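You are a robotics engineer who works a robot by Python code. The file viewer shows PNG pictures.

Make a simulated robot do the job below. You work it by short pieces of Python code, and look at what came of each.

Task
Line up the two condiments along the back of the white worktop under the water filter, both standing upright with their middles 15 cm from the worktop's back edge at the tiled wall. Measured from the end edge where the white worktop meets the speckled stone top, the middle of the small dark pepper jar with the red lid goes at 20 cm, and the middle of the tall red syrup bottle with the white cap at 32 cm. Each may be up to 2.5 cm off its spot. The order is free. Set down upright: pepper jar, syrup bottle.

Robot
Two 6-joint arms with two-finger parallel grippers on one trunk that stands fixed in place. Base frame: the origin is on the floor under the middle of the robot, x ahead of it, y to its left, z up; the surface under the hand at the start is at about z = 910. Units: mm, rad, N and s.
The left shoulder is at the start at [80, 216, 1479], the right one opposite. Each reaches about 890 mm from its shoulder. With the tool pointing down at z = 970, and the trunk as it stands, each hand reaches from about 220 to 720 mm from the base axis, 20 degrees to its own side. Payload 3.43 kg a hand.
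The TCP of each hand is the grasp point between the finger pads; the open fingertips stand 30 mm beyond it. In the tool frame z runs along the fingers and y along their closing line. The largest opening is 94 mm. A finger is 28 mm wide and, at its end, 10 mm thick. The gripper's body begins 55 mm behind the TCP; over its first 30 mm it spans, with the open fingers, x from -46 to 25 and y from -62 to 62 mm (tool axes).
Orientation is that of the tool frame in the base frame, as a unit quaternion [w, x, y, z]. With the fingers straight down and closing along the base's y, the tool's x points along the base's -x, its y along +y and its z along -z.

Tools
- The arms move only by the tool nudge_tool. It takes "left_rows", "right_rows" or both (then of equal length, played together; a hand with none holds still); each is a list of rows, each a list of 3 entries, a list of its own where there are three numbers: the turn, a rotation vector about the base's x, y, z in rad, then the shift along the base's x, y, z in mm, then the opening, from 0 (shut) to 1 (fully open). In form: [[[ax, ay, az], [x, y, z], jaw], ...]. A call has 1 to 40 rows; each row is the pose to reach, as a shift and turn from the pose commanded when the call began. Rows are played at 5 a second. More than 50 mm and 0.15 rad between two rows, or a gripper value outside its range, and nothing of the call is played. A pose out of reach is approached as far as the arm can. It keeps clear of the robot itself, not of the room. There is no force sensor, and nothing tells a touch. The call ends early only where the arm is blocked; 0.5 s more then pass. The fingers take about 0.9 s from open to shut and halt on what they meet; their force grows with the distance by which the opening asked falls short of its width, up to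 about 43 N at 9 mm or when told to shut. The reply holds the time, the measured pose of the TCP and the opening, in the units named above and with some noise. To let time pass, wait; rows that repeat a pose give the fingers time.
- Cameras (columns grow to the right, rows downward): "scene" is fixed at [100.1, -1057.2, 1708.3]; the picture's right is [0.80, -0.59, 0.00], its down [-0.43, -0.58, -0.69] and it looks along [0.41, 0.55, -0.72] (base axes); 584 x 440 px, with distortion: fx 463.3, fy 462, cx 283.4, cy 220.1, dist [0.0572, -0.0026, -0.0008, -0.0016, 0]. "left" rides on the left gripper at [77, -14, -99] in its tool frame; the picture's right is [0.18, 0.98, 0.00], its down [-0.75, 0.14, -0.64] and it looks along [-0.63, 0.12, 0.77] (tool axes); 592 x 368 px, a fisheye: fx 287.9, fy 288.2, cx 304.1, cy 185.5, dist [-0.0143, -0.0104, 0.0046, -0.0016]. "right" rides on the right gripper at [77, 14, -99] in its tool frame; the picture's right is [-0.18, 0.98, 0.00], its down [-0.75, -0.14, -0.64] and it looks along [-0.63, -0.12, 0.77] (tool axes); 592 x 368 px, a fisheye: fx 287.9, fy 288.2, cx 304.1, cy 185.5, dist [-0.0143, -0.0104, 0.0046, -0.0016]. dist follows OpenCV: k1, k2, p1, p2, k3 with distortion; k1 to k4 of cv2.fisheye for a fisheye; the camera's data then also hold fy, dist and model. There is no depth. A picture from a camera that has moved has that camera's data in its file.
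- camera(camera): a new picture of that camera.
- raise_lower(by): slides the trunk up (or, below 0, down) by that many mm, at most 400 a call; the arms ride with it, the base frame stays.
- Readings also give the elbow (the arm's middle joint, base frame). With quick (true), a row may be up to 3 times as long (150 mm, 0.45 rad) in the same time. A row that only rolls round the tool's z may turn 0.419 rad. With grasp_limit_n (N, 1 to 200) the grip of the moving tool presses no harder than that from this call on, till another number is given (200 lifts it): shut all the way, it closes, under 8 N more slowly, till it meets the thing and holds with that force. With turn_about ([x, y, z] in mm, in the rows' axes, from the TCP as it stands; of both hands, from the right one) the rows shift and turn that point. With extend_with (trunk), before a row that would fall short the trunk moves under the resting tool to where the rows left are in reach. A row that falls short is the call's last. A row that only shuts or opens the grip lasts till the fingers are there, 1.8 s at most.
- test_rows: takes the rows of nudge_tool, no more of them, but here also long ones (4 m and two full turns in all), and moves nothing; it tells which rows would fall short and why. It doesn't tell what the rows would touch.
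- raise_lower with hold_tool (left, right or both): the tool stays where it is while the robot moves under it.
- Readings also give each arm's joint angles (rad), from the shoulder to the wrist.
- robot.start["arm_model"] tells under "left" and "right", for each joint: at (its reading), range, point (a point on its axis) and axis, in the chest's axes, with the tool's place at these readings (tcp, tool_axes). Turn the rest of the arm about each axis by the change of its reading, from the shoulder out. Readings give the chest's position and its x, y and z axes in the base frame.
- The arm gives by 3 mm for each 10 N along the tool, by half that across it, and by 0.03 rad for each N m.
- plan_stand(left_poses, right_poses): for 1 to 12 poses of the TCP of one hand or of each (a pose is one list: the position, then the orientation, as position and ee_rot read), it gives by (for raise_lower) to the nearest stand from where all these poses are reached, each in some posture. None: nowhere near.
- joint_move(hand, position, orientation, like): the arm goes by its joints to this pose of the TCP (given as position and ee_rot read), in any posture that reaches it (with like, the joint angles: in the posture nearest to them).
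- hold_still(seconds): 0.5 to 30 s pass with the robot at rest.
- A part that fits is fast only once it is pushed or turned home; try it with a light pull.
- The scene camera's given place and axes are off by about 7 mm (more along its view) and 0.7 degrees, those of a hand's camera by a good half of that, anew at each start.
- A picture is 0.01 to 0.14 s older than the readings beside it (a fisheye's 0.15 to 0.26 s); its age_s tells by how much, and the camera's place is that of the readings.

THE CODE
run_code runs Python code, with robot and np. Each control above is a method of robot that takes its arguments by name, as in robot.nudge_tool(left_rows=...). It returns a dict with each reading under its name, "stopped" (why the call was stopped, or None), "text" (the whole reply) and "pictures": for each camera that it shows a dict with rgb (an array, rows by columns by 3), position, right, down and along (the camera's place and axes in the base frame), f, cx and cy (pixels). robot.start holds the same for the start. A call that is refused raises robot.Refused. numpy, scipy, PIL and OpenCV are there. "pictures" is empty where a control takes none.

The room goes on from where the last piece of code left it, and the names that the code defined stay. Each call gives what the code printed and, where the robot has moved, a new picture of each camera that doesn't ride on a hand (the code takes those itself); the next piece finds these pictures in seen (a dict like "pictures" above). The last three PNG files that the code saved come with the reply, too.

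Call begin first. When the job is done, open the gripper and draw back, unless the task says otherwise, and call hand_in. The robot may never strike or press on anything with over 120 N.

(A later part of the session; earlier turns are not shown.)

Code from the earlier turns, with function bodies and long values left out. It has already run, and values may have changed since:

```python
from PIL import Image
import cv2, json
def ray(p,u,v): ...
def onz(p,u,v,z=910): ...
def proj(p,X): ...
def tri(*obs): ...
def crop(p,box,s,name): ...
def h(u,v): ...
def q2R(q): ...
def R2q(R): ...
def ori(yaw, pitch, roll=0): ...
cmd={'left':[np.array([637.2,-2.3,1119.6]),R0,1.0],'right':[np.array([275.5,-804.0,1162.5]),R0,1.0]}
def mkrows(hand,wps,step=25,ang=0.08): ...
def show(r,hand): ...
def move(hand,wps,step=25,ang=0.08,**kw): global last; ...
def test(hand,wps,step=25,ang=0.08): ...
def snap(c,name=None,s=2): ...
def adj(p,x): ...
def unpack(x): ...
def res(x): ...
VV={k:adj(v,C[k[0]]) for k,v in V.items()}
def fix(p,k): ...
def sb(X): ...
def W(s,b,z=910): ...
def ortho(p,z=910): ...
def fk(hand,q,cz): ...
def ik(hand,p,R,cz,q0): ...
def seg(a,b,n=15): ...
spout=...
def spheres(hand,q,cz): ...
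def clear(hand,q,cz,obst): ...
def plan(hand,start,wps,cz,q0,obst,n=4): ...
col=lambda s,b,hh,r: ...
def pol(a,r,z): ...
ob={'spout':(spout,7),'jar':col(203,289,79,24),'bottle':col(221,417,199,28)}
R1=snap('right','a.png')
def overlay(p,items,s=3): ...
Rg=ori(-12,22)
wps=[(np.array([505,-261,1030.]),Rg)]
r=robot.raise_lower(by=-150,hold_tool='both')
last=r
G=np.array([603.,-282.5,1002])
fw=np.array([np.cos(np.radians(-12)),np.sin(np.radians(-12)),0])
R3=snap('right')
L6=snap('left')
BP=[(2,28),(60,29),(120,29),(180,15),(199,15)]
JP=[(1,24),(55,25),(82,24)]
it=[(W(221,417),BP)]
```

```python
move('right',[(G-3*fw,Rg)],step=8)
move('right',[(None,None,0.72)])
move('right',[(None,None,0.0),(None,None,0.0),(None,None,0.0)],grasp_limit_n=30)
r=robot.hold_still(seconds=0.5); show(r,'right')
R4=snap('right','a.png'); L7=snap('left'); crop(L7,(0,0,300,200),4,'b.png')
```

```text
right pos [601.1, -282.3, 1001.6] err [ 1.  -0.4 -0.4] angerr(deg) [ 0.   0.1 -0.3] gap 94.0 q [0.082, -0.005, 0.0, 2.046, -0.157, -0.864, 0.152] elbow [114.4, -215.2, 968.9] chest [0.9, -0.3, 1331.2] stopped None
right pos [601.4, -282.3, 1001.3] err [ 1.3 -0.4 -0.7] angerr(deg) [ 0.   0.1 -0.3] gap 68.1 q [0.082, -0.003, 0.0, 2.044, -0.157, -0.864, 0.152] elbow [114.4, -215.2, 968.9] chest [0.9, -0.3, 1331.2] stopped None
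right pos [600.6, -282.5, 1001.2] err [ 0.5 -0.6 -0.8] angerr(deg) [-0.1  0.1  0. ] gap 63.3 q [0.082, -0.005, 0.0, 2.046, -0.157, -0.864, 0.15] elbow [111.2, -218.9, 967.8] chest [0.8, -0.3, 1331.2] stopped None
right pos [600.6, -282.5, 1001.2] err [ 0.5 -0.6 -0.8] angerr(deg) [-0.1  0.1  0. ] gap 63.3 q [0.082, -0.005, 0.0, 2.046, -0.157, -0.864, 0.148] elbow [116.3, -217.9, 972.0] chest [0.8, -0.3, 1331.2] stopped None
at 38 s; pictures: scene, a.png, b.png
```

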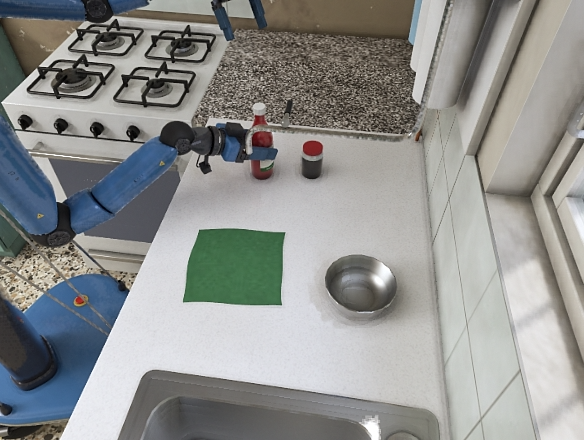

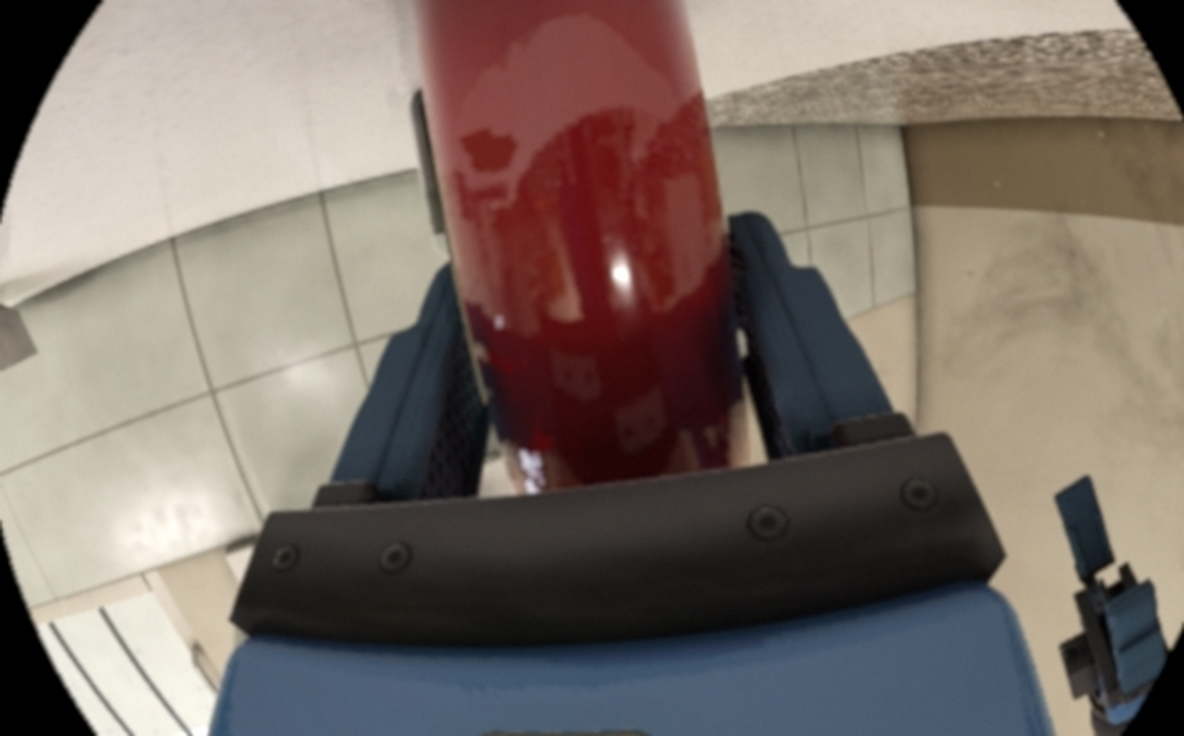

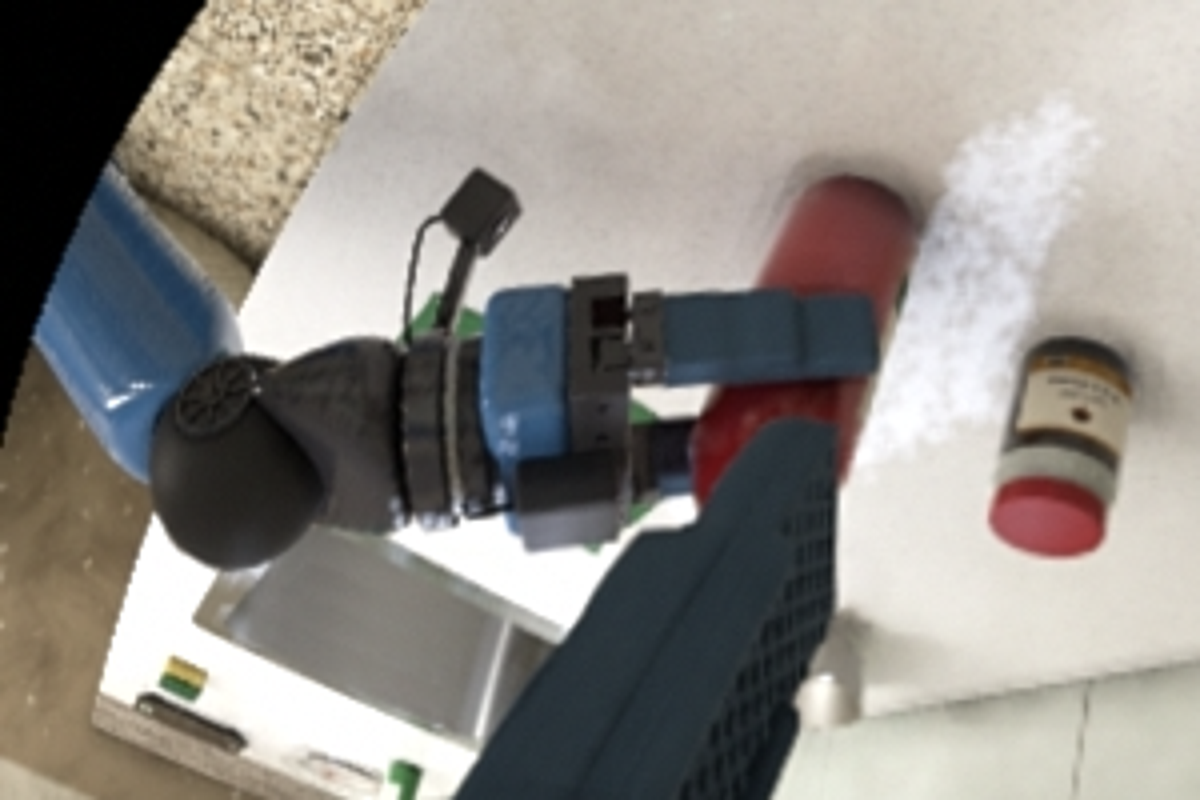

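```python
Gc=G-3*fw
move('right',[(Gc+[0,0,25],Rg)],step=6)
r=robot.hold_still(seconds=0.5); show(r,'right')
R5=snap('right','a.png'); L8=snap('left'); crop(L8,(0,0,300,200),4,'b.png')
Rp=ori(-50,22); fp=np.array([np.cos(np.radians(-50)),np.sin(np.radians(-50)),0])
T=W(320,150,1002)-3*fp
carry=[(W(305,400,1027),ori(-38,22)),(W(320,300,1027),Rp),(T+[0,0,25],Rp)]
ob1={'spout':(spout,7),'jar':col(203,289,82,25)}
plan('right',cmd['right'][:2],carry+[(T,Rp)],1331,last['right_joint angles'],ob1)
_=test('right',carry,step=15,ang=0.06)
```

```text
right pos [600.8, -281.5, 1025.7] err [ 0.7  0.4 -1.3] angerr(deg) [ 0.1  0.1 -0. ] gap 63.3 q [0.079, 0.023, 0.0, 2.096, -0.148, -0.944, 0.136] elbow [124.7, -220.1, 967.2] chest [1.4, -0.6, 1331.1] stopped None
right pos [600.4, -282.0, 1026.0] err [ 0.3 -0.1 -1. ] angerr(deg) [ 0.1  0.3 -0. ] gap 63.3 q [0.08, 0.023, 0.0, 2.1, -0.147, -0.946, 0.134] elbow [124.7, -220.1, 967.2] chest [1.6, -0.4, 1331.4] stopped None
[ 556.5 -353.8 1027. ] e 0.0 q [0.06, 0.0, 0.0, 2.12, -0.63, -1.1, 0.57] {'spout': (85, 'body'), 'jar': (78, 'fing'), 'top': (55, 'cam')}
[ 616.6 -435.1 1027. ] e 0.0 q [0.18, 0.24, 0.0, 1.81, -0.73, -1.1, 0.69] {'spout': (65, 'body'), 'jar': (36, 'fing'), 'top': (54, 'fore')}
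[ 720.7 -538.9 1027. ] e 0.0 q [0.33, 0.59, 0.0, 1.26, -0.69, -0.85, 0.72] {'spout': (63, 'fore'), 'jar': (43, 'cam'), 'top': (55, 'cam')}
[ 720.7 -538.9 1002. ] e 0.0 q [0.33, 0.58, 0.0, 1.2, -0.73, -0.8, 0.78] {'spout': (66, 'fore'), 'jar': (43, 'cam'), 'top': (30, 'cam')}
every row is in reach
at 40 s; pictures: scene, a.png, b.png
```

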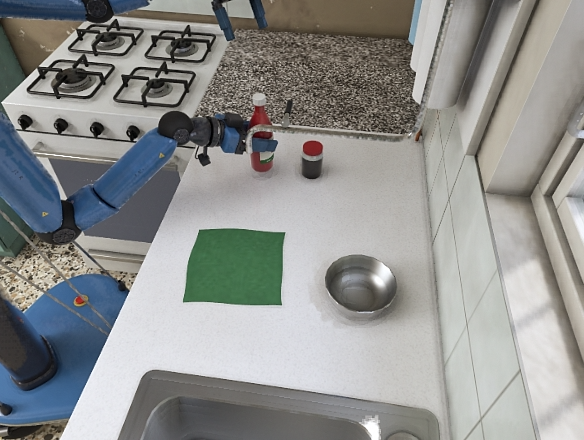

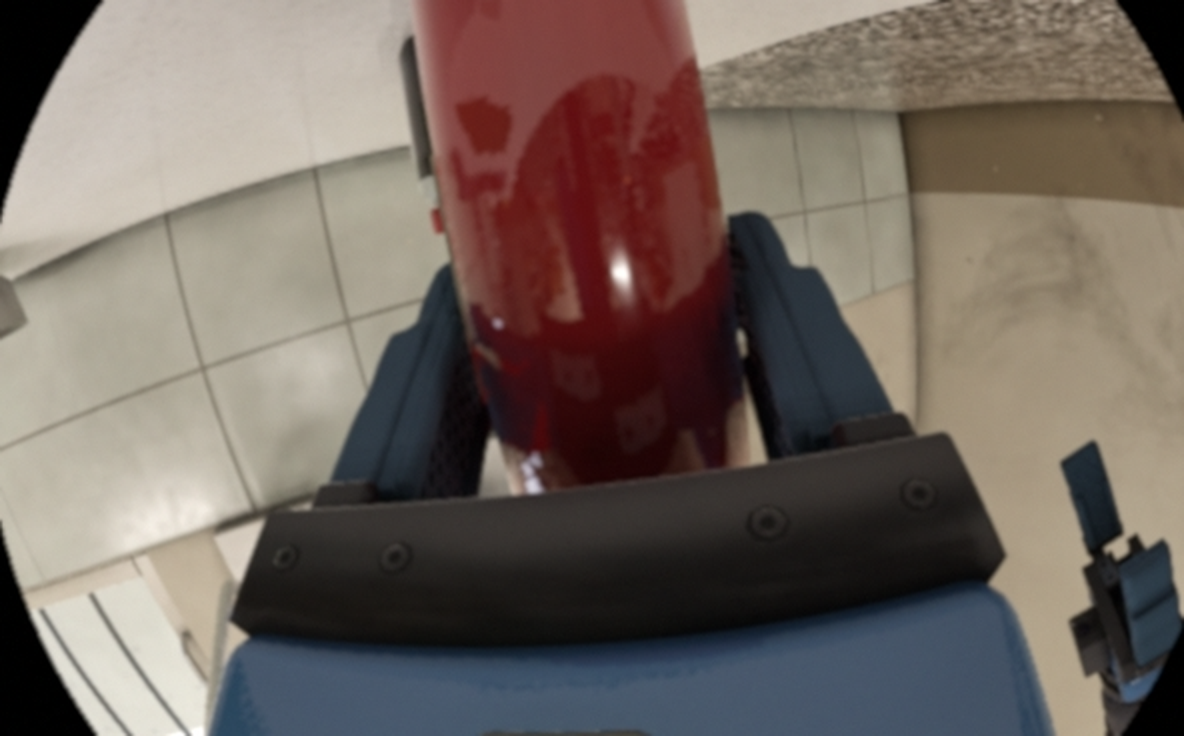

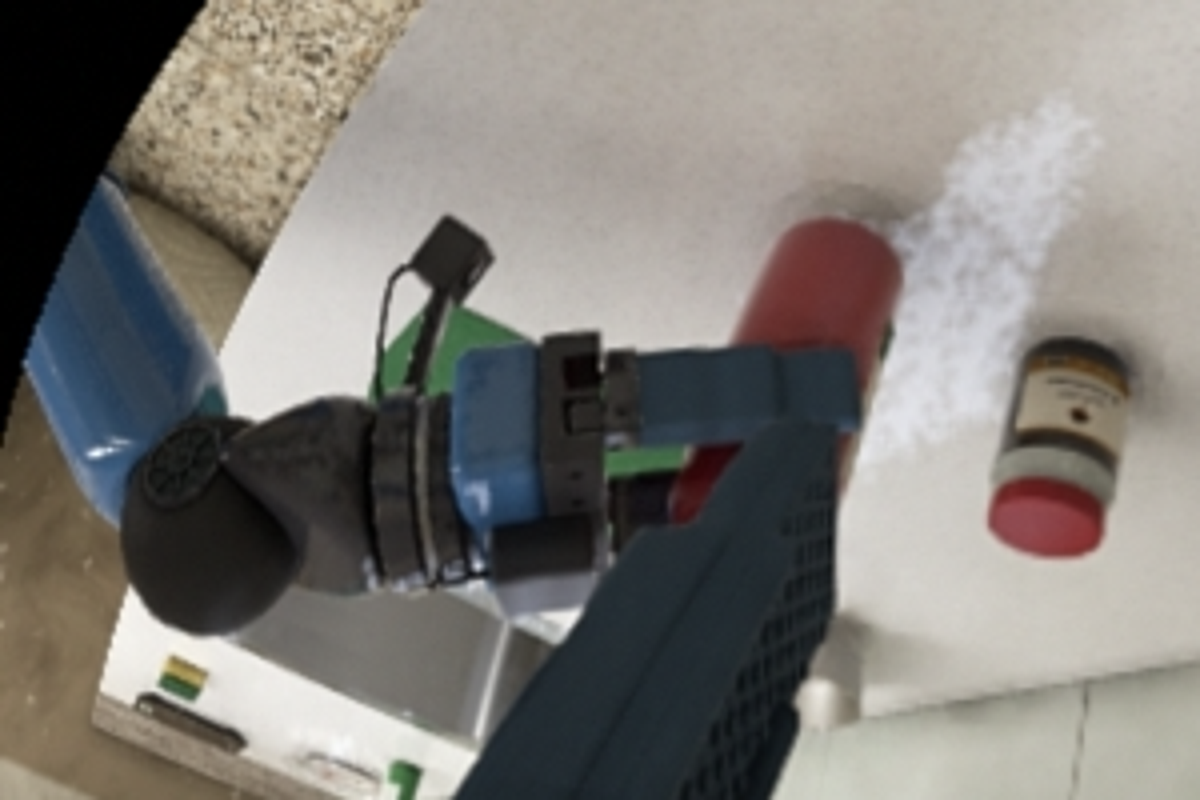

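```python
move('right',carry[:2],step=12,ang=0.05)
robot.hold_still(seconds=0.5)
L9=snap('left','a.png')
```

```text
right pos [616.5, -434.7, 1025.3] err [-0.1  0.4 -1.7] angerr(deg) [-0.   0.3  0.1] gap 63.3 q [0.176, 0.237, 0.0, 1.817, -0.73, -1.098, 0.688] elbow [196.9, -237.8, 987.4] chest [1.8, -0.7, 1331.4] stopped None
at 46 s; pictures: scene, a.png
```

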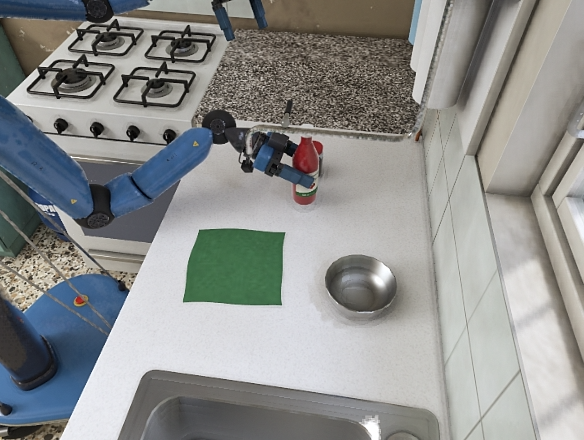

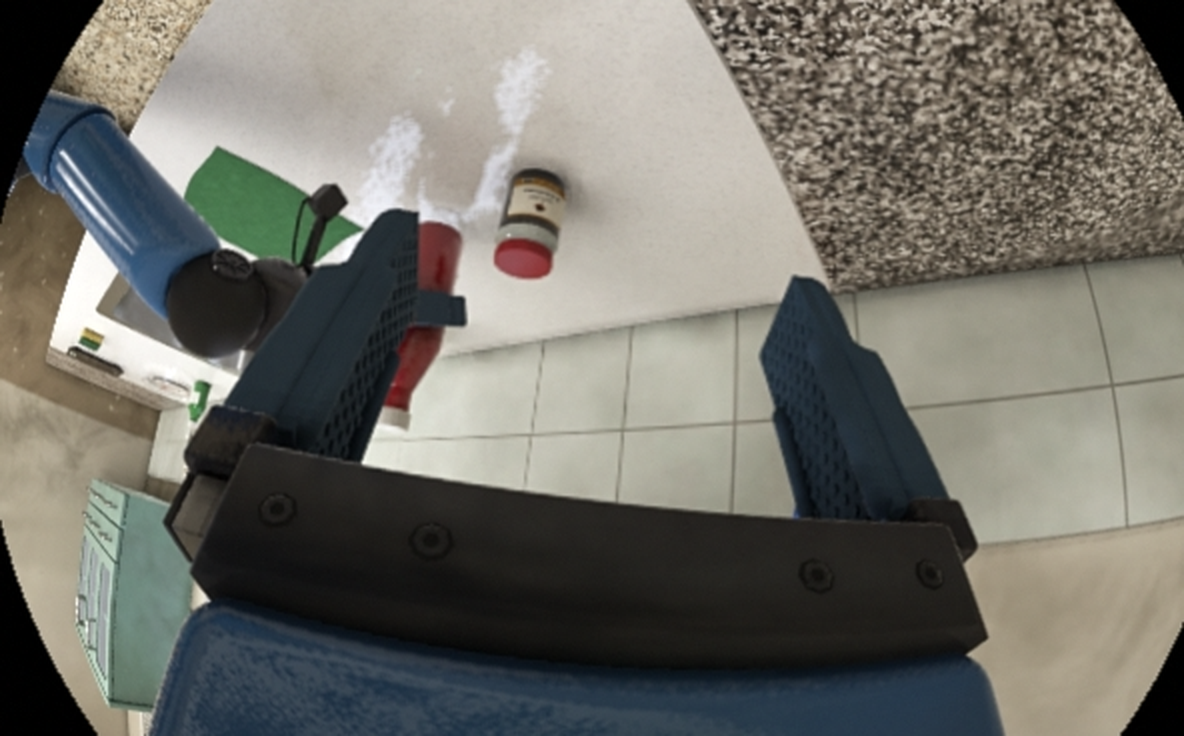

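```python
move('right',[(T+[0,0,25],Rp),(T+[0,0,10],Rp)],step=10,ang=0.05)
move('left',[([740,-90,1170],ori(-80,62))])
r=robot.hold_still(seconds=0.5); show(r,'right')
L10=snap('left','b.png'); S2=snap('scene')
BP=[(2,29),(120,30),(180,15),(199,15)]
it=[(W(320,150,919),BP)]
Image.fromarray(np.concatenate([overlay(fix(L10,'L'),it,5),overlay(fix(S2,'S'),it,6)],1)).save('a.png')
```

```text
right pos [720.4, -540.1, 1012.0] err [-0.3 -1.2  0. ] angerr(deg) [0.  0.2 0.2] gap 63.3 q [0.333, 0.581, 0.0, 1.237, -0.705, -0.822, 0.742] elbow [296.0, -291.1, 1049.1] chest [1.8, -0.8, 1331.4] stopped None
left pos [738.2, -91.5, 1169.4] err [-1.8 -1.5 -0.6] angerr(deg) [-0.   0.1 -0.1] gap 93.8 q [-0.319, 1.349, 0.0, 0.538, 0.428, -1.634, -0.995] elbow [420.6, 102.6, 1286.8] chest [1.7, -0.7, 1331.4] stopped None
right pos [720.5, -540.3, 1012.0] err [-0.2 -1.4  0. ] angerr(deg) [0.  0.2 0.2] gap 63.3 q [0.333, 0.581, 0.0, 1.236, -0.705, -0.822, 0.742] elbow [296.0, -291.1, 1049.1] chest [1.8, -0.9, 1331.4] stopped None
at 52 s; pictures: scene, b.png, a.png
```

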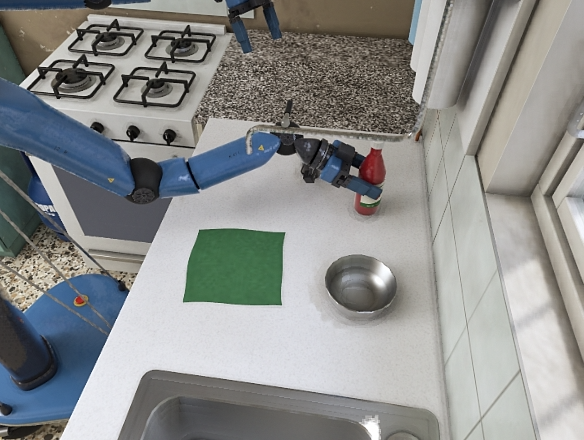

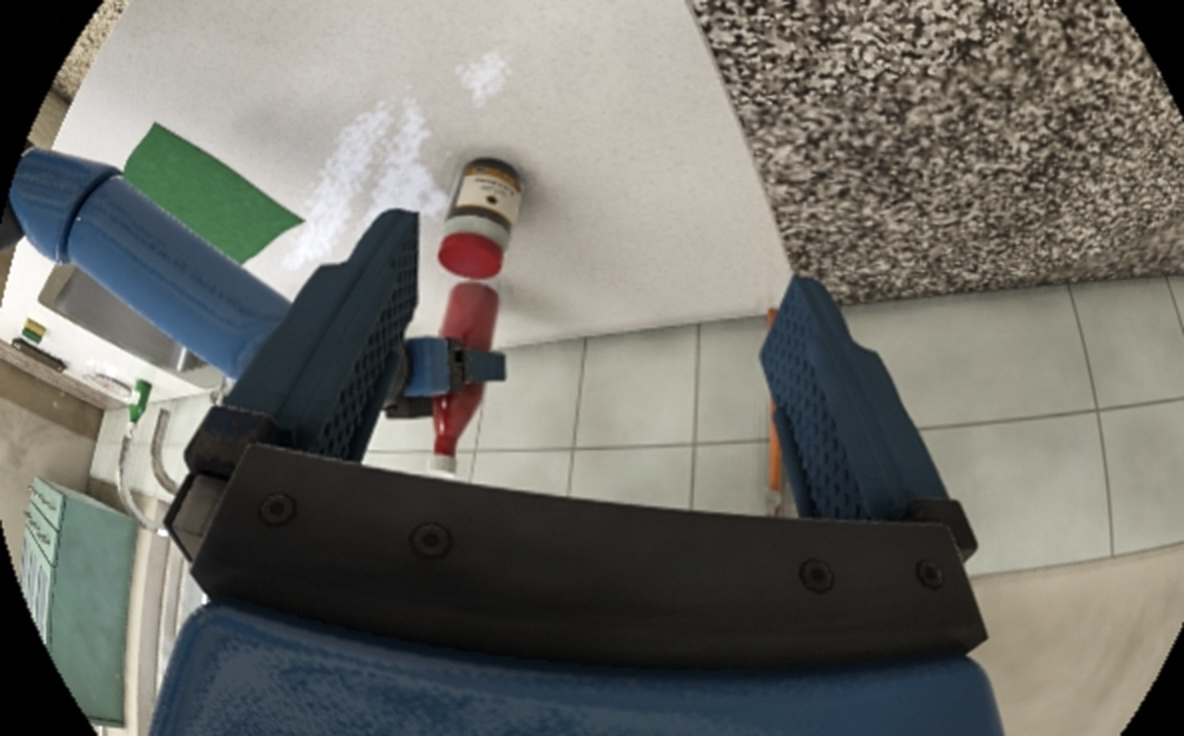

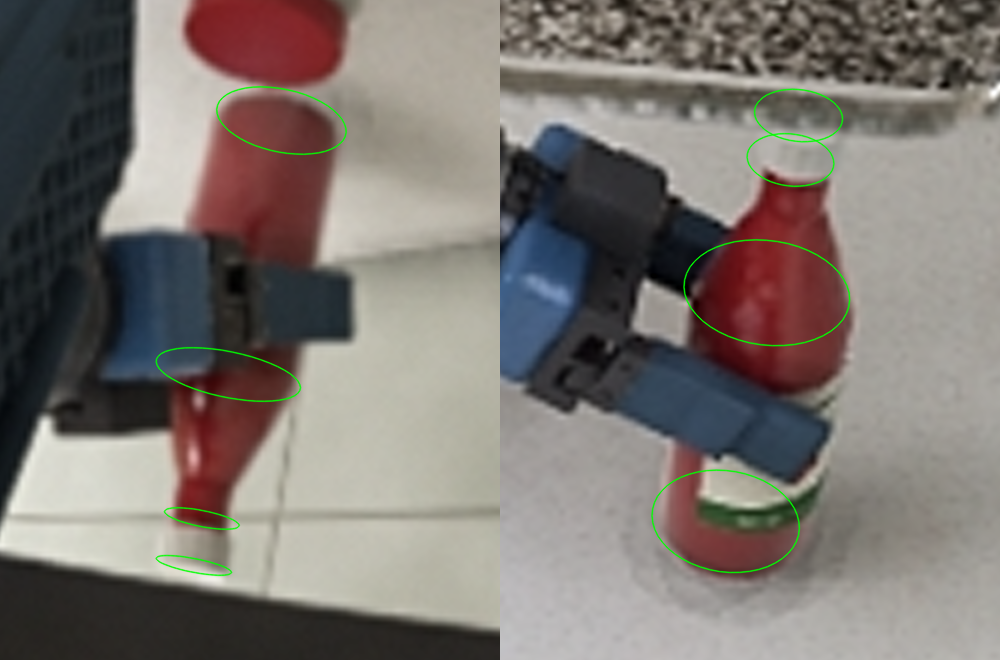

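```python
move('right',[(T+[0,0,3],Rp)],step=3)
move('right',[(T+[0,0,-1.5],Rp)],step=1.5)
r=robot.hold_still(seconds=0.5); show(r,'right')
move('right',[(None,None,0.70),(None,None,0.74),(None,None,0.8),(None,None,0.95)])
r=robot.hold_still(seconds=0.7); show(r,'right')
L11=snap('left'); S3=snap('scene'); R6=snap('right','b.png')
it=[(W(320,150,910),BP)]
Image.fromarray(np.concatenate([overlay(fix(L11,'L'),it,5),overlay(fix(S3,'S'),it,6)],1)).save('a.png')
```

```text
right pos [720.9, -538.6, 1005.7] err [0.2 0.3 0.7] angerr(deg) [-0.1  0.2  0.1] gap 63.3 q [0.332, 0.579, 0.0, 1.215, -0.721, -0.805, 0.764] elbow [296.0, -291.1, 1049.1] chest [1.8, -0.7, 1331.4] stopped None
right pos [721.0, -539.5, 1001.5] err [ 0.3 -0.6  1. ] angerr(deg) [-0.3 -0.   0. ] gap 63.3 q [0.33, 0.578, 0.0, 1.206, -0.73, -0.798, 0.777] elbow [297.6, -289.9, 1047.0] chest [1.3, -0.5, 1331.5] stopped None
right pos [721.0, -539.4, 1001.5] err [ 0.3 -0.5  1. ] angerr(deg) [-0.3 -0.   0. ] gap 63.3 q [0.33, 0.578, 0.0, 1.208, -0.728, -0.799, 0.775] elbow [297.6, -289.9, 1047.0] chest [1.3, -0.5, 1331.5] stopped None
right pos [720.8, -538.3, 1000.3] err [ 0.1  0.6 -0.2] angerr(deg) [-0.1  0.1  0.1] gap 89.5 q [0.33, 0.578, 0.0, 1.201, -0.73, -0.796, 0.778] elbow [297.6, -289.9, 1047.0] chest [1.1, -0.2, 1331.4] stopped None
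right pos [720.8, -538.3, 1000.6] err [0.1 0.6 0.1] angerr(deg) [-0.1  0.1  0.1] gap 89.5 q [0.33, 0.578, 0.0, 1.201, -0.73, -0.796, 0.778] elbow [297.6, -289.9, 1047.0] chest [1.1, -0.2, 1331.5] stopped None
at 58 s; pictures: scene, b.png, a.png
```

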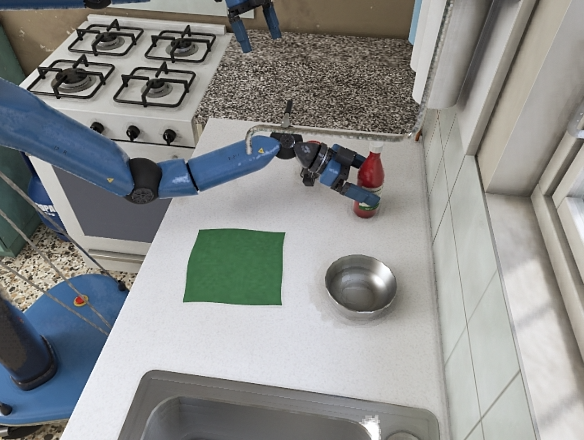

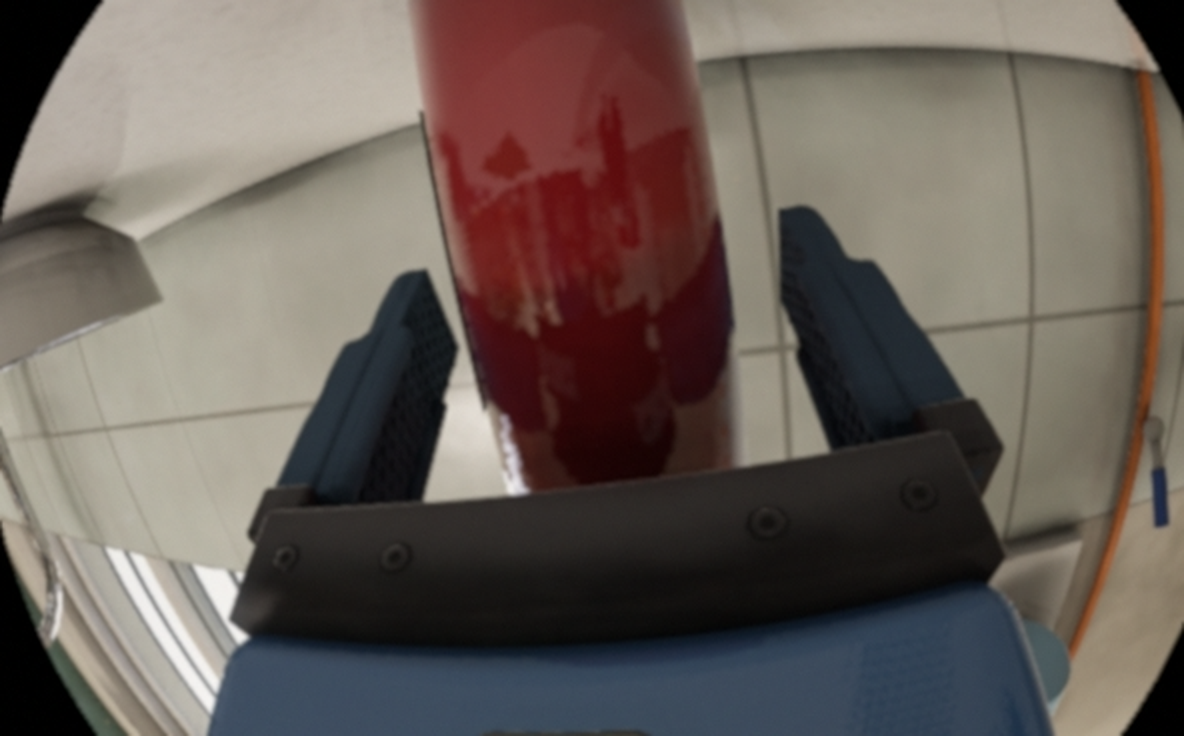

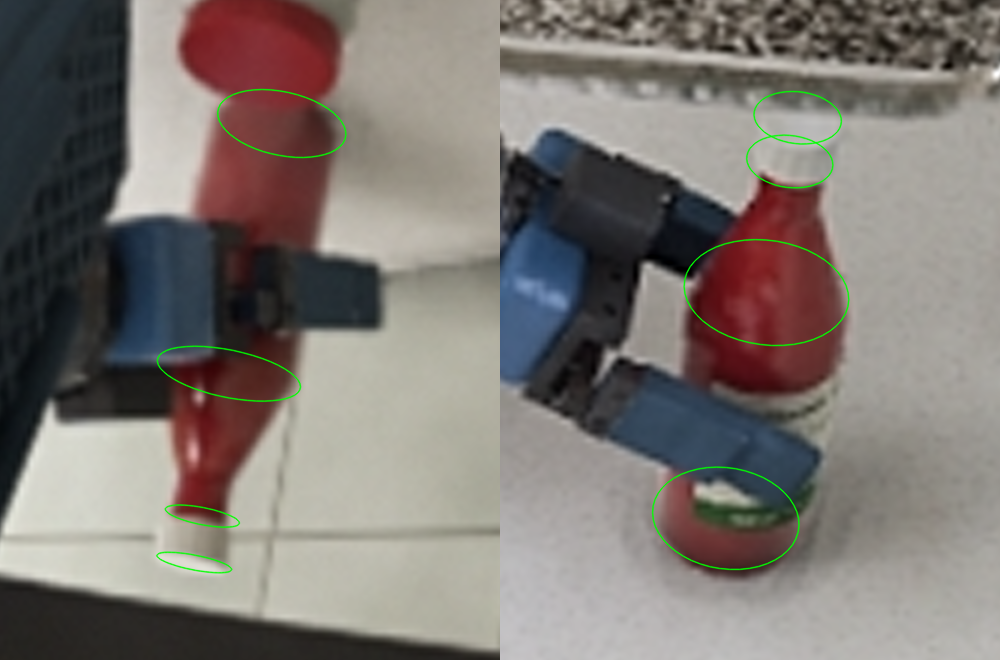

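```python
ob3={'spout':(spout,7),'jar':col(203,289,82,25),'bottle':col(320,150,199,31)}
Rj=ori(-38,40); fj=np.array([np.cos(np.radians(-38)),np.sin(np.radians(-38)),0])
J=W(203,289,958)
back=[(T-70*fp,Rp),(W(320,290,1020),Rp),(W(305,400,1025),ori(-42,24))]
pre=[(W(225,400,1010),ori(-38,38)),(J-80*fj+[0,0,15],Rj)]
plan('right',cmd['right'][:2],back+pre,1331,last['right_joint angles'],ob3)
r=test('right',back+pre,step=20,ang=0.06)
if 'every row' in r['text']:
    move('right',back,step=12,ang=0.05)
    move('right',[(pre[0][0],pre[0][1],1.0),pre[1]],step=12,ang=0.05)
    robot.hold_still(seconds=0.5)
    R7=snap('right','b.png'); L12=snap('left'); S4=snap('scene')
    it=[(W(203,289),JP)]
    Image.fromarray(np.concatenate([overlay(fix(R7,'R'),it,4),overlay(fix(L12,'L'),it,5),overlay(fix(S4,'S'),it,6)],1)).save('a.png')
```

```text
[ 675.7 -485.3 1002. ] e 0.0 q [0.26, 0.41, 0.0, 1.49, -0.73, -0.93, 0.75] {'spout': (80, 'fore'), 'jar': (28, 'body'), 'bottle': (8, 'fing'), 'top': (29, 'cam')}
[ 623.7 -442.2 1020. ] e 0.0 q [0.19, 0.26, 0.0, 1.77, -0.73, -1.07, 0.7] {'spout': (74, 'body'), 'jar': (34, 'body'), 'bottle': (42, 'fing'), 'top': (34, 'cam')}
[ 556.5 -353.8 1025. ] e 0.0 q [0.04, 0.03, 0.0, 2.1, -0.68, -1.19, 0.62] {'spout': (69, 'body'), 'jar': (32, 'fing'), 'bottle': (111, 'fing'), 'top': (50, 'cam')}
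[ 613.1 -297.3 1010. ] e 0.0 q [-0.04, 0.24, 0.0, 1.93, -0.54, -1.42, 0.57] {'spout': (100, 'body'), 'jar': (64, 'fing'), 'bottle': (183, 'fing'), 'top': (62, 'cam')}
[ 644.1 -310.9  973. ] e 0.0 q [-0.0, 0.29, 0.0, 1.74, -0.51, -1.32, 0.61] {'spout': (146, 'body'), 'jar': (44, 'fing'), 'bottle': (160, 'fing'), 'top': (36, 'fing')}
every row is in reach
right pos [555.9, -353.5, 1024.4] err [-0.6  0.3 -0.6] angerr(deg) [0.  0.  0.1] gap 89.5 q [0.042, 0.03, 0.0, 2.105, -0.679, -1.183, 0.62] elbow [128.2, -219.8, 969.8] chest [-0.5, -0.2, 1330.5] stopped None
right pos [644.2, -312.5, 972.6] err [ 0.1 -1.6 -0.4] angerr(deg) [-0.2  0.  -0. ] gap 94.1 q [-0.002, 0.288, 0.0, 1.751, -0.511, -1.319, 0.604] elbow [218.2, -213.4, 989.8] chest [-0.1, -0.5, 1330.5] stopped None
at 66 s; pictures: scene, b.png, a.png
```

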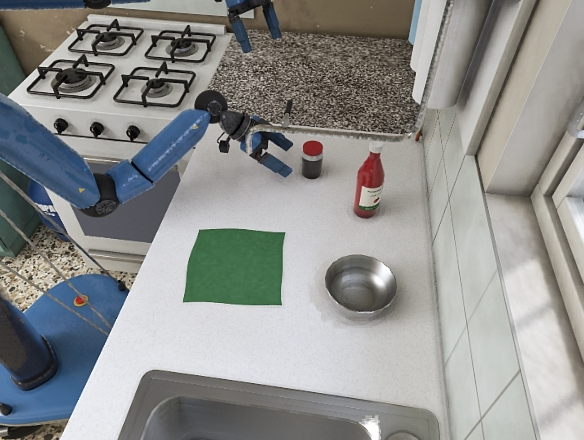

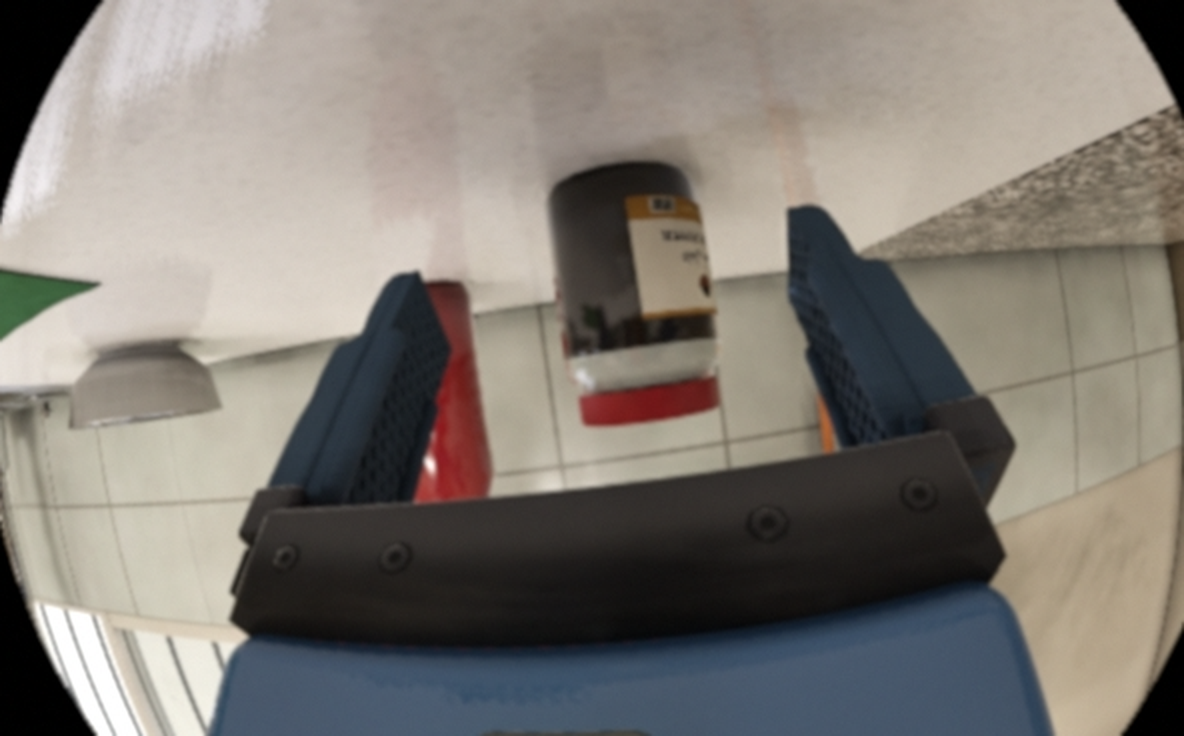

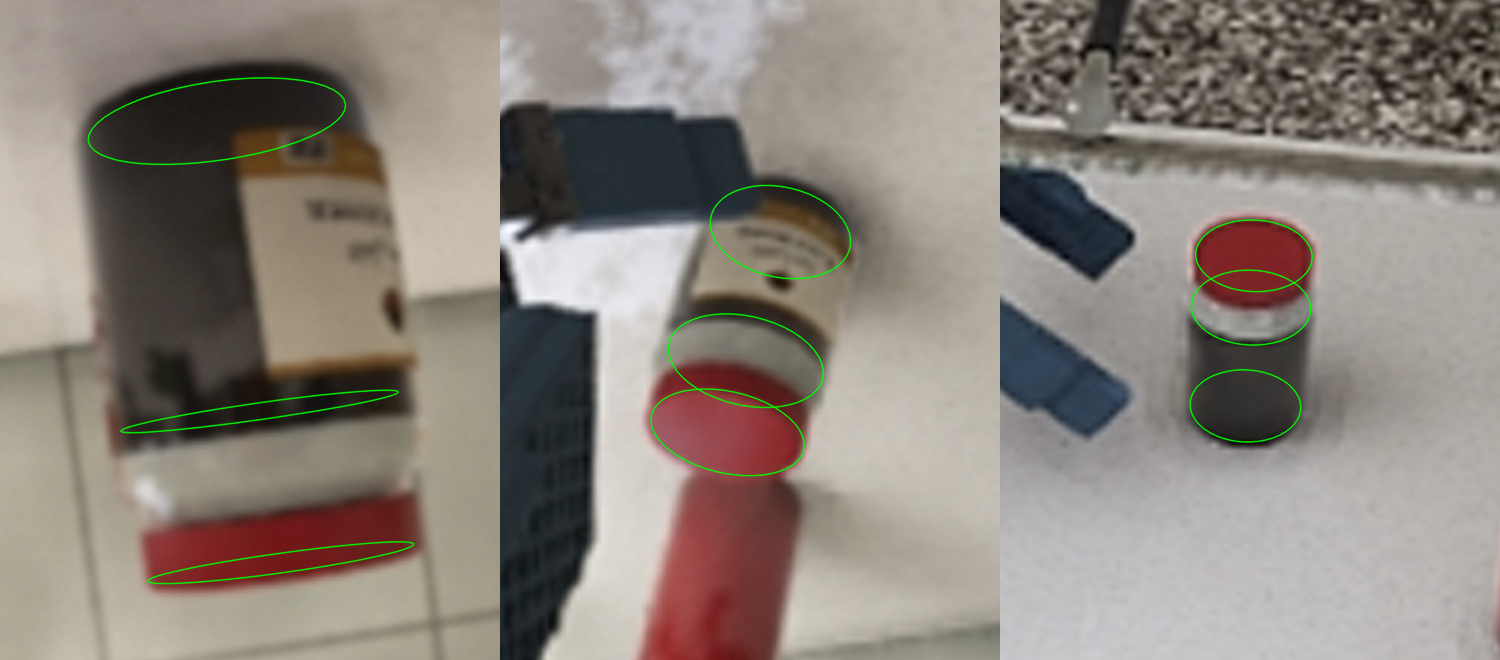

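```python
J=W(202,289,955)
move('right',[(J-50*fj+[0,0,2],Rj),(J,Rj)],step=8)
move('right',[(None,None,0.72)])
move('right',[(None,None,0.0),(None,None,0.0),(None,None,0.0)],grasp_limit_n=20)
r=robot.hold_still(seconds=0.5); show(r,'right')
R8=snap('right','a.png'); L13=snap('left'); crop(L13,(60,20,360,220),4,'b.png')
Rq=ori(-44,40); TJ=W(200,150,955)
plan('right',cmd['right'][:2],[(J+[0,0,20],Rj),(TJ+[0,0,20],Rq),(TJ,Rq)],1331,last['right_joint angles'],{'spout':(spout,7),'bottle':col(320,150,199,31)})
```

```text
right pos [707.8, -360.4, 955.9] err [-0.  -0.9  0.9] angerr(deg) [-0.2 -0.1  0.1] gap 94.1 q [0.093, 0.456, 0.0, 1.436, -0.473, -1.148, 0.595] elbow [270.6, -236.0, 1022.1] chest [-0.1, -0.5, 1330.4] stopped None
right pos [707.6, -359.2, 954.9] err [-0.2  0.3 -0.1] angerr(deg) [-0.2  0.   0. ] gap 67.9 q [0.093, 0.454, 0.0, 1.438, -0.473, -1.15, 0.595] elbow [271.6, -230.4, 1021.9] chest [-0.3, -0.5, 1330.4] stopped None
right pos [706.4, -360.2, 955.5] err [-1.4 -0.7  0.5] angerr(deg) [-0.2  0.   0. ] gap 59.5 q [0.094, 0.457, 0.0, 1.436, -0.471, -1.15, 0.593] elbow [272.2, -232.8, 1020.9] chest [-0.1, -0.4, 1330.4] stopped None
right pos [706.5, -360.3, 955.5] err [-1.3 -0.8  0.5] angerr(deg) [-0.2  0.   0. ] gap 59.5 q [0.094, 0.457, 0.0, 1.436, -0.471, -1.15, 0.593] elbow [272.2, -232.8, 1020.9] chest [0.0, -0.5, 1330.4] stopped None
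[ 707.8 -359.5  975. ] e 0.0 q [0.09, 0.47, 0.0, 1.47, -0.46, -1.2, 0.57] {'spout': (156, 'fore'), 'bottle': (91, 'fing'), 'top': (23, 'fing')}
[ 807.5 -456.4  975. ] e 0.0 q [0.21, 0.92, 0.0, 0.66, -0.56, -0.87, 0.76] {'spout': (99, 'fore'), 'bottle': (23, 'fing'), 'top': (38, 'fing')}
[ 807.5 -456.4  955. ] e 0.0 q [0.21, 0.94, 0.0, 0.55, -0.6, -0.8, 0.83] {'spout': (100, 'fore'), 'bottle': (23, 'fing'), 'top': (18, 'fing')}
at 72 s; pictures: scene, a.png, b.png
```

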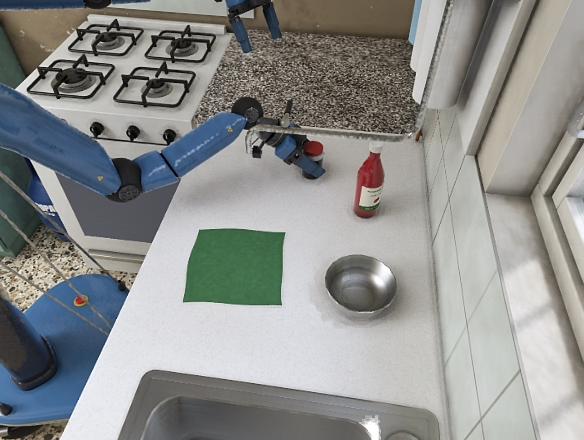

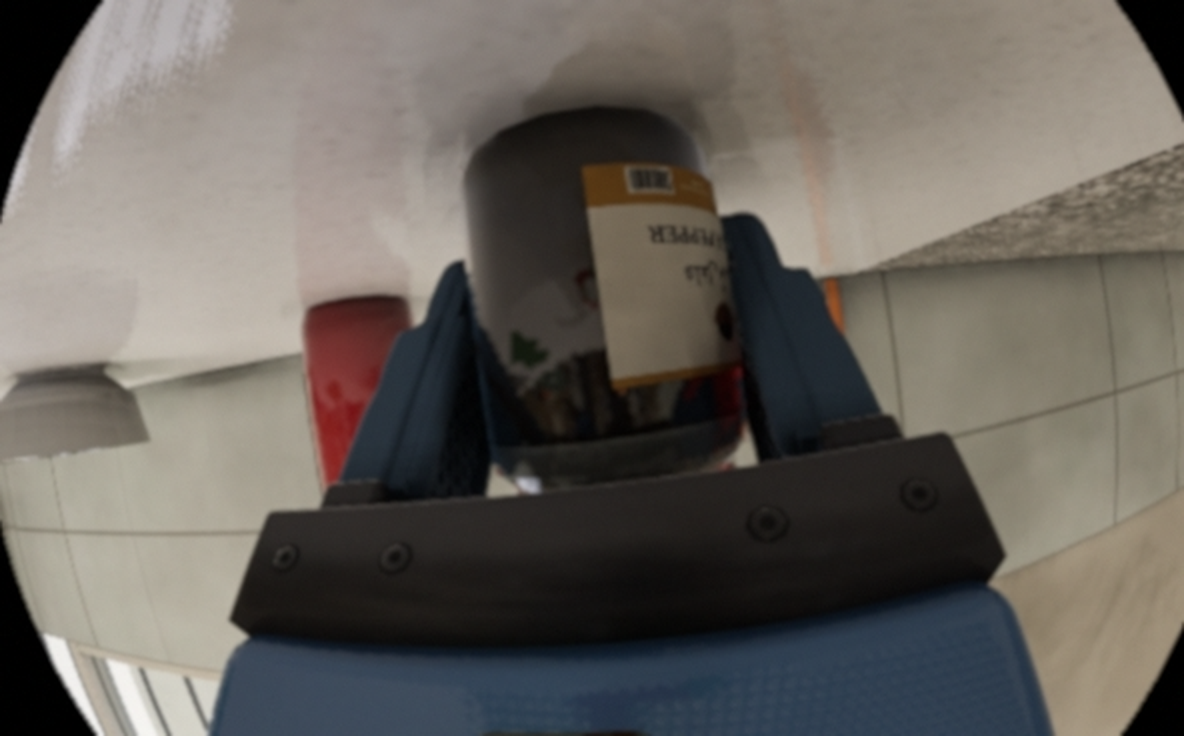

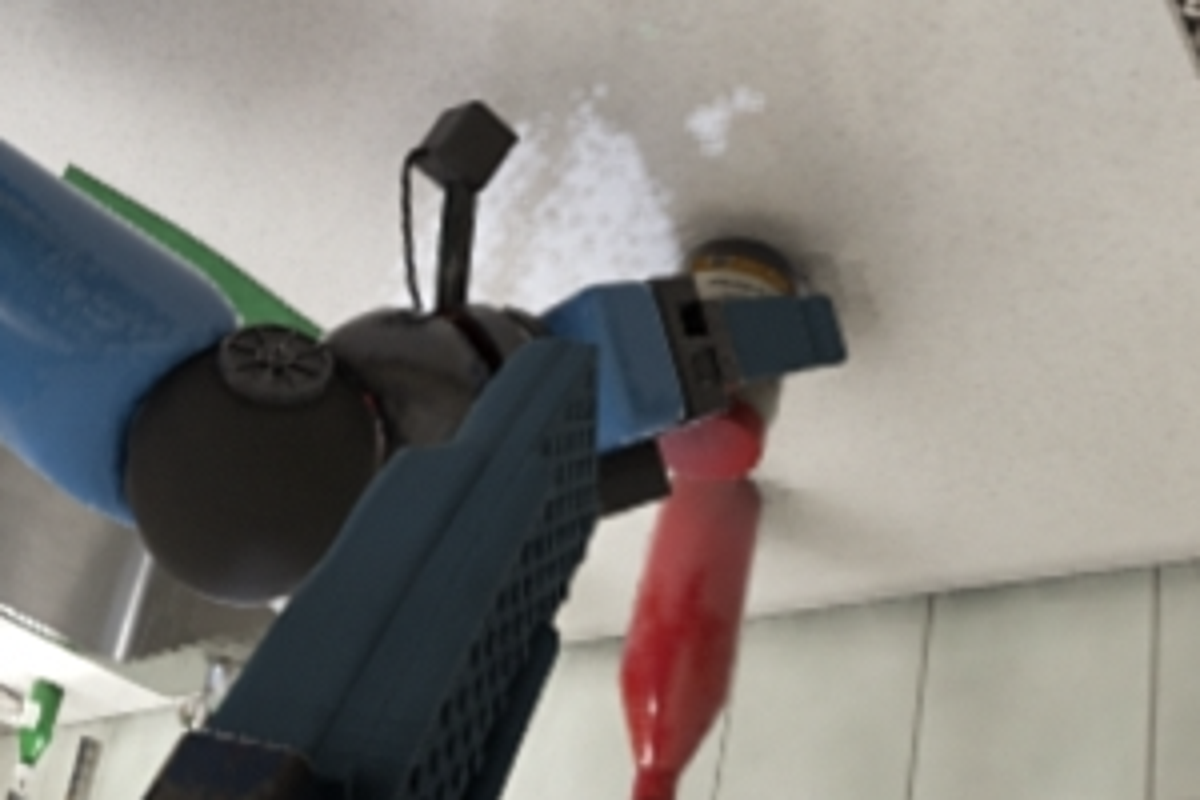

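```python
wj=[(J+[0,0,20],Rj),(TJ+[0,0,20],Rq),(TJ+[0,0,8],Rq)]
r=test('right',wj+[(TJ-[0,0,2],Rq)],step=12)
if 'every row' in r['text']:
    move('right',wj[:1],step=6)
    move('right',wj[1:],step=10,ang=0.05)
    r=robot.hold_still(seconds=0.5); show(r,'right')
    R9=snap('right','b.png'); L14=snap('left'); S5=snap('scene')
    it=[(W(200,150,918),JP)]
    Image.fromarray(np.concatenate([overlay(fix(R9,'R'),it,2),overlay(fix(L14,'L'),it,5),overlay(fix(S5,'S'),it,6)],1)).save('a.png')
```

```text
every row is in reach
right pos [707.7, -358.0, 974.1] err [-0.1  1.5 -0.9] angerr(deg) [-0.1 -0.   0.1] gap 60.6 q [0.093, 0.468, 0.0, 1.48, -0.463, -1.199, 0.569] elbow [276.2, -231.1, 1023.5] chest [-0.1, -0.4, 1330.5] stopped None
right pos [808.2, -457.0, 974.8] err [ 0.7 -0.6 11.8] angerr(deg) [-0.4 -0.3 -0.2] gap 58.6 q [0.211, 0.941, 0.0, 0.606, -0.579, -0.84, 0.791] elbow [387.3, -281.3, 1148.7] chest [-2.7, 2.1, 1331.4] stopped None
right pos [808.2, -457.0, 974.8] err [ 0.7 -0.6 11.8] angerr(deg) [-0.3 -0.4  0. ] gap 58.6 q [0.211, 0.939, 0.0, 0.611, -0.578, -0.841, 0.789] elbow [386.8, -280.4, 1147.3] chest [-2.6, 2.0, 1331.2] stopped None
at 77 s; pictures: scene, b.png, a.png
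```

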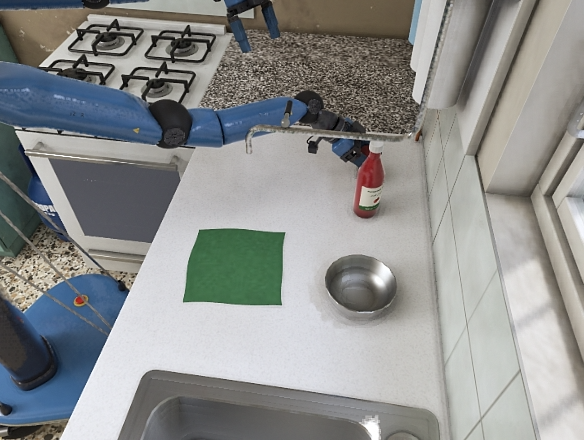

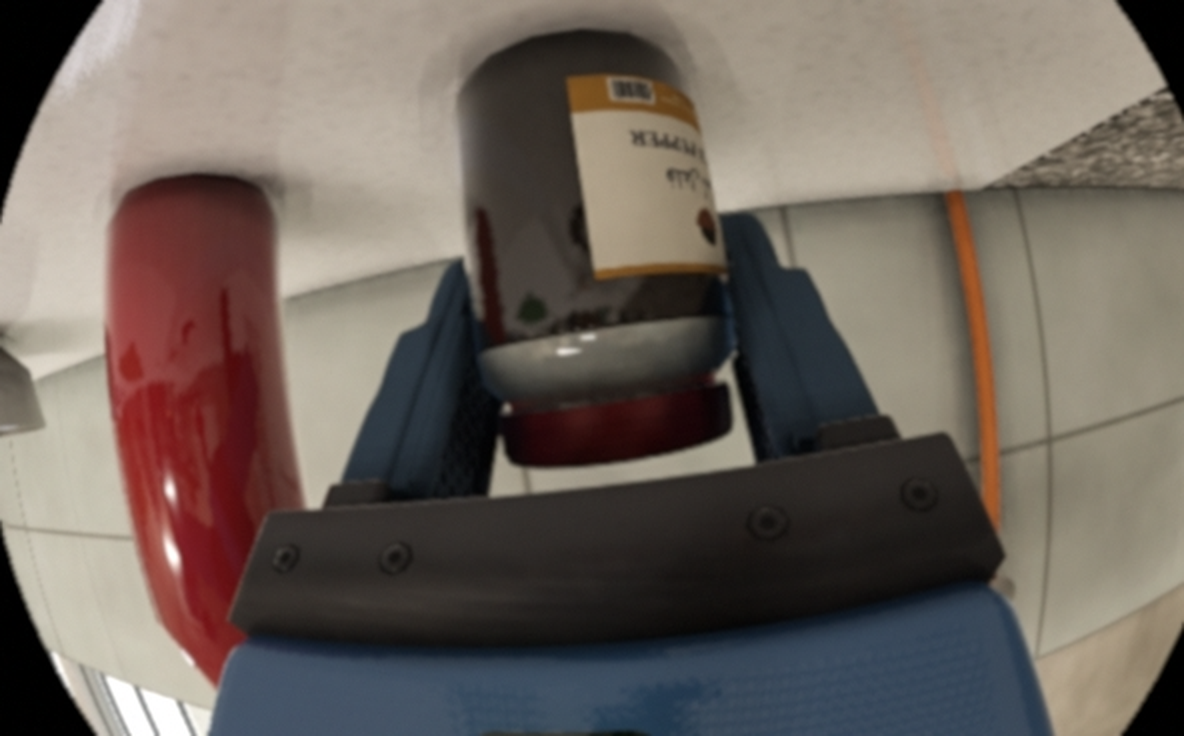

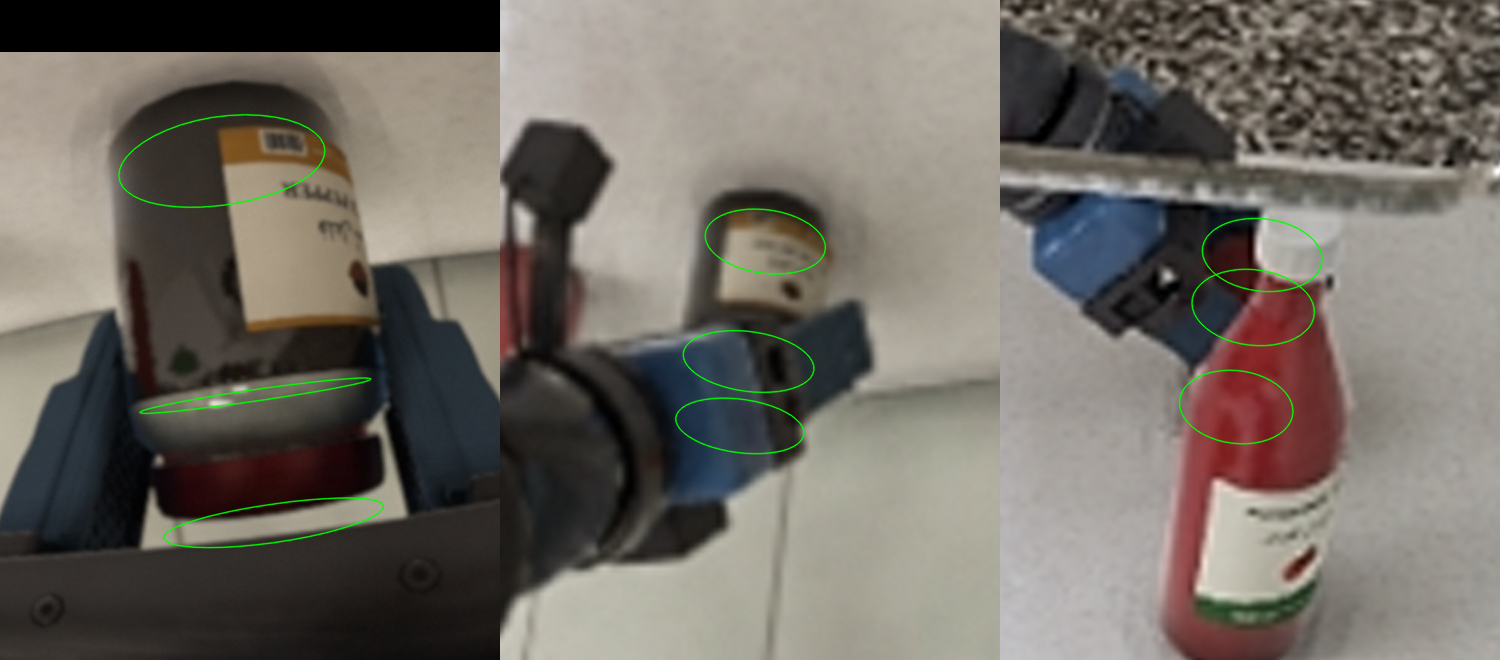

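```python
move('right',[(TJ+[0,0,20],Rq)],step=4)
r=robot.hold_still(seconds=0.5); show(r,'right')
R10=snap('right','b.png'); L15=snap('left'); S6=snap('scene')
JP=[(1,24),(10,27),(55,27),(70,24),(82,24)]
it=[(W(200,150,910),JP)]
Image.fromarray(np.concatenate([overlay(fix(R10,'R'),it,2),overlay(fix(L15,'L'),it,5),overlay(fix(S6,'S'),it,6)],1)).save('a.png')
```

```text
right pos [808.1, -456.7, 974.8] err [ 0.6 -0.3 -0.2] angerr(deg) [-0.1 -0.  -0.1] gap 58.6 q [0.211, 0.922, 0.0, 0.656, -0.559, -0.869, 0.766] elbow [381.8, -281.6, 1141.7] chest [1.0, -1.1, 1330.2] stopped None
right pos [807.9, -456.5, 974.8] err [ 0.4 -0.1 -0.2] angerr(deg) [-0.1 -0.  -0.1] gap 58.6 q [0.211, 0.922, 0.0, 0.656, -0.56, -0.867, 0.766] elbow [381.8, -281.6, 1141.7] chest [0.9, -1.0, 1330.4] stopped None
at 79 s; pictures: scene, b.png, a.png
```

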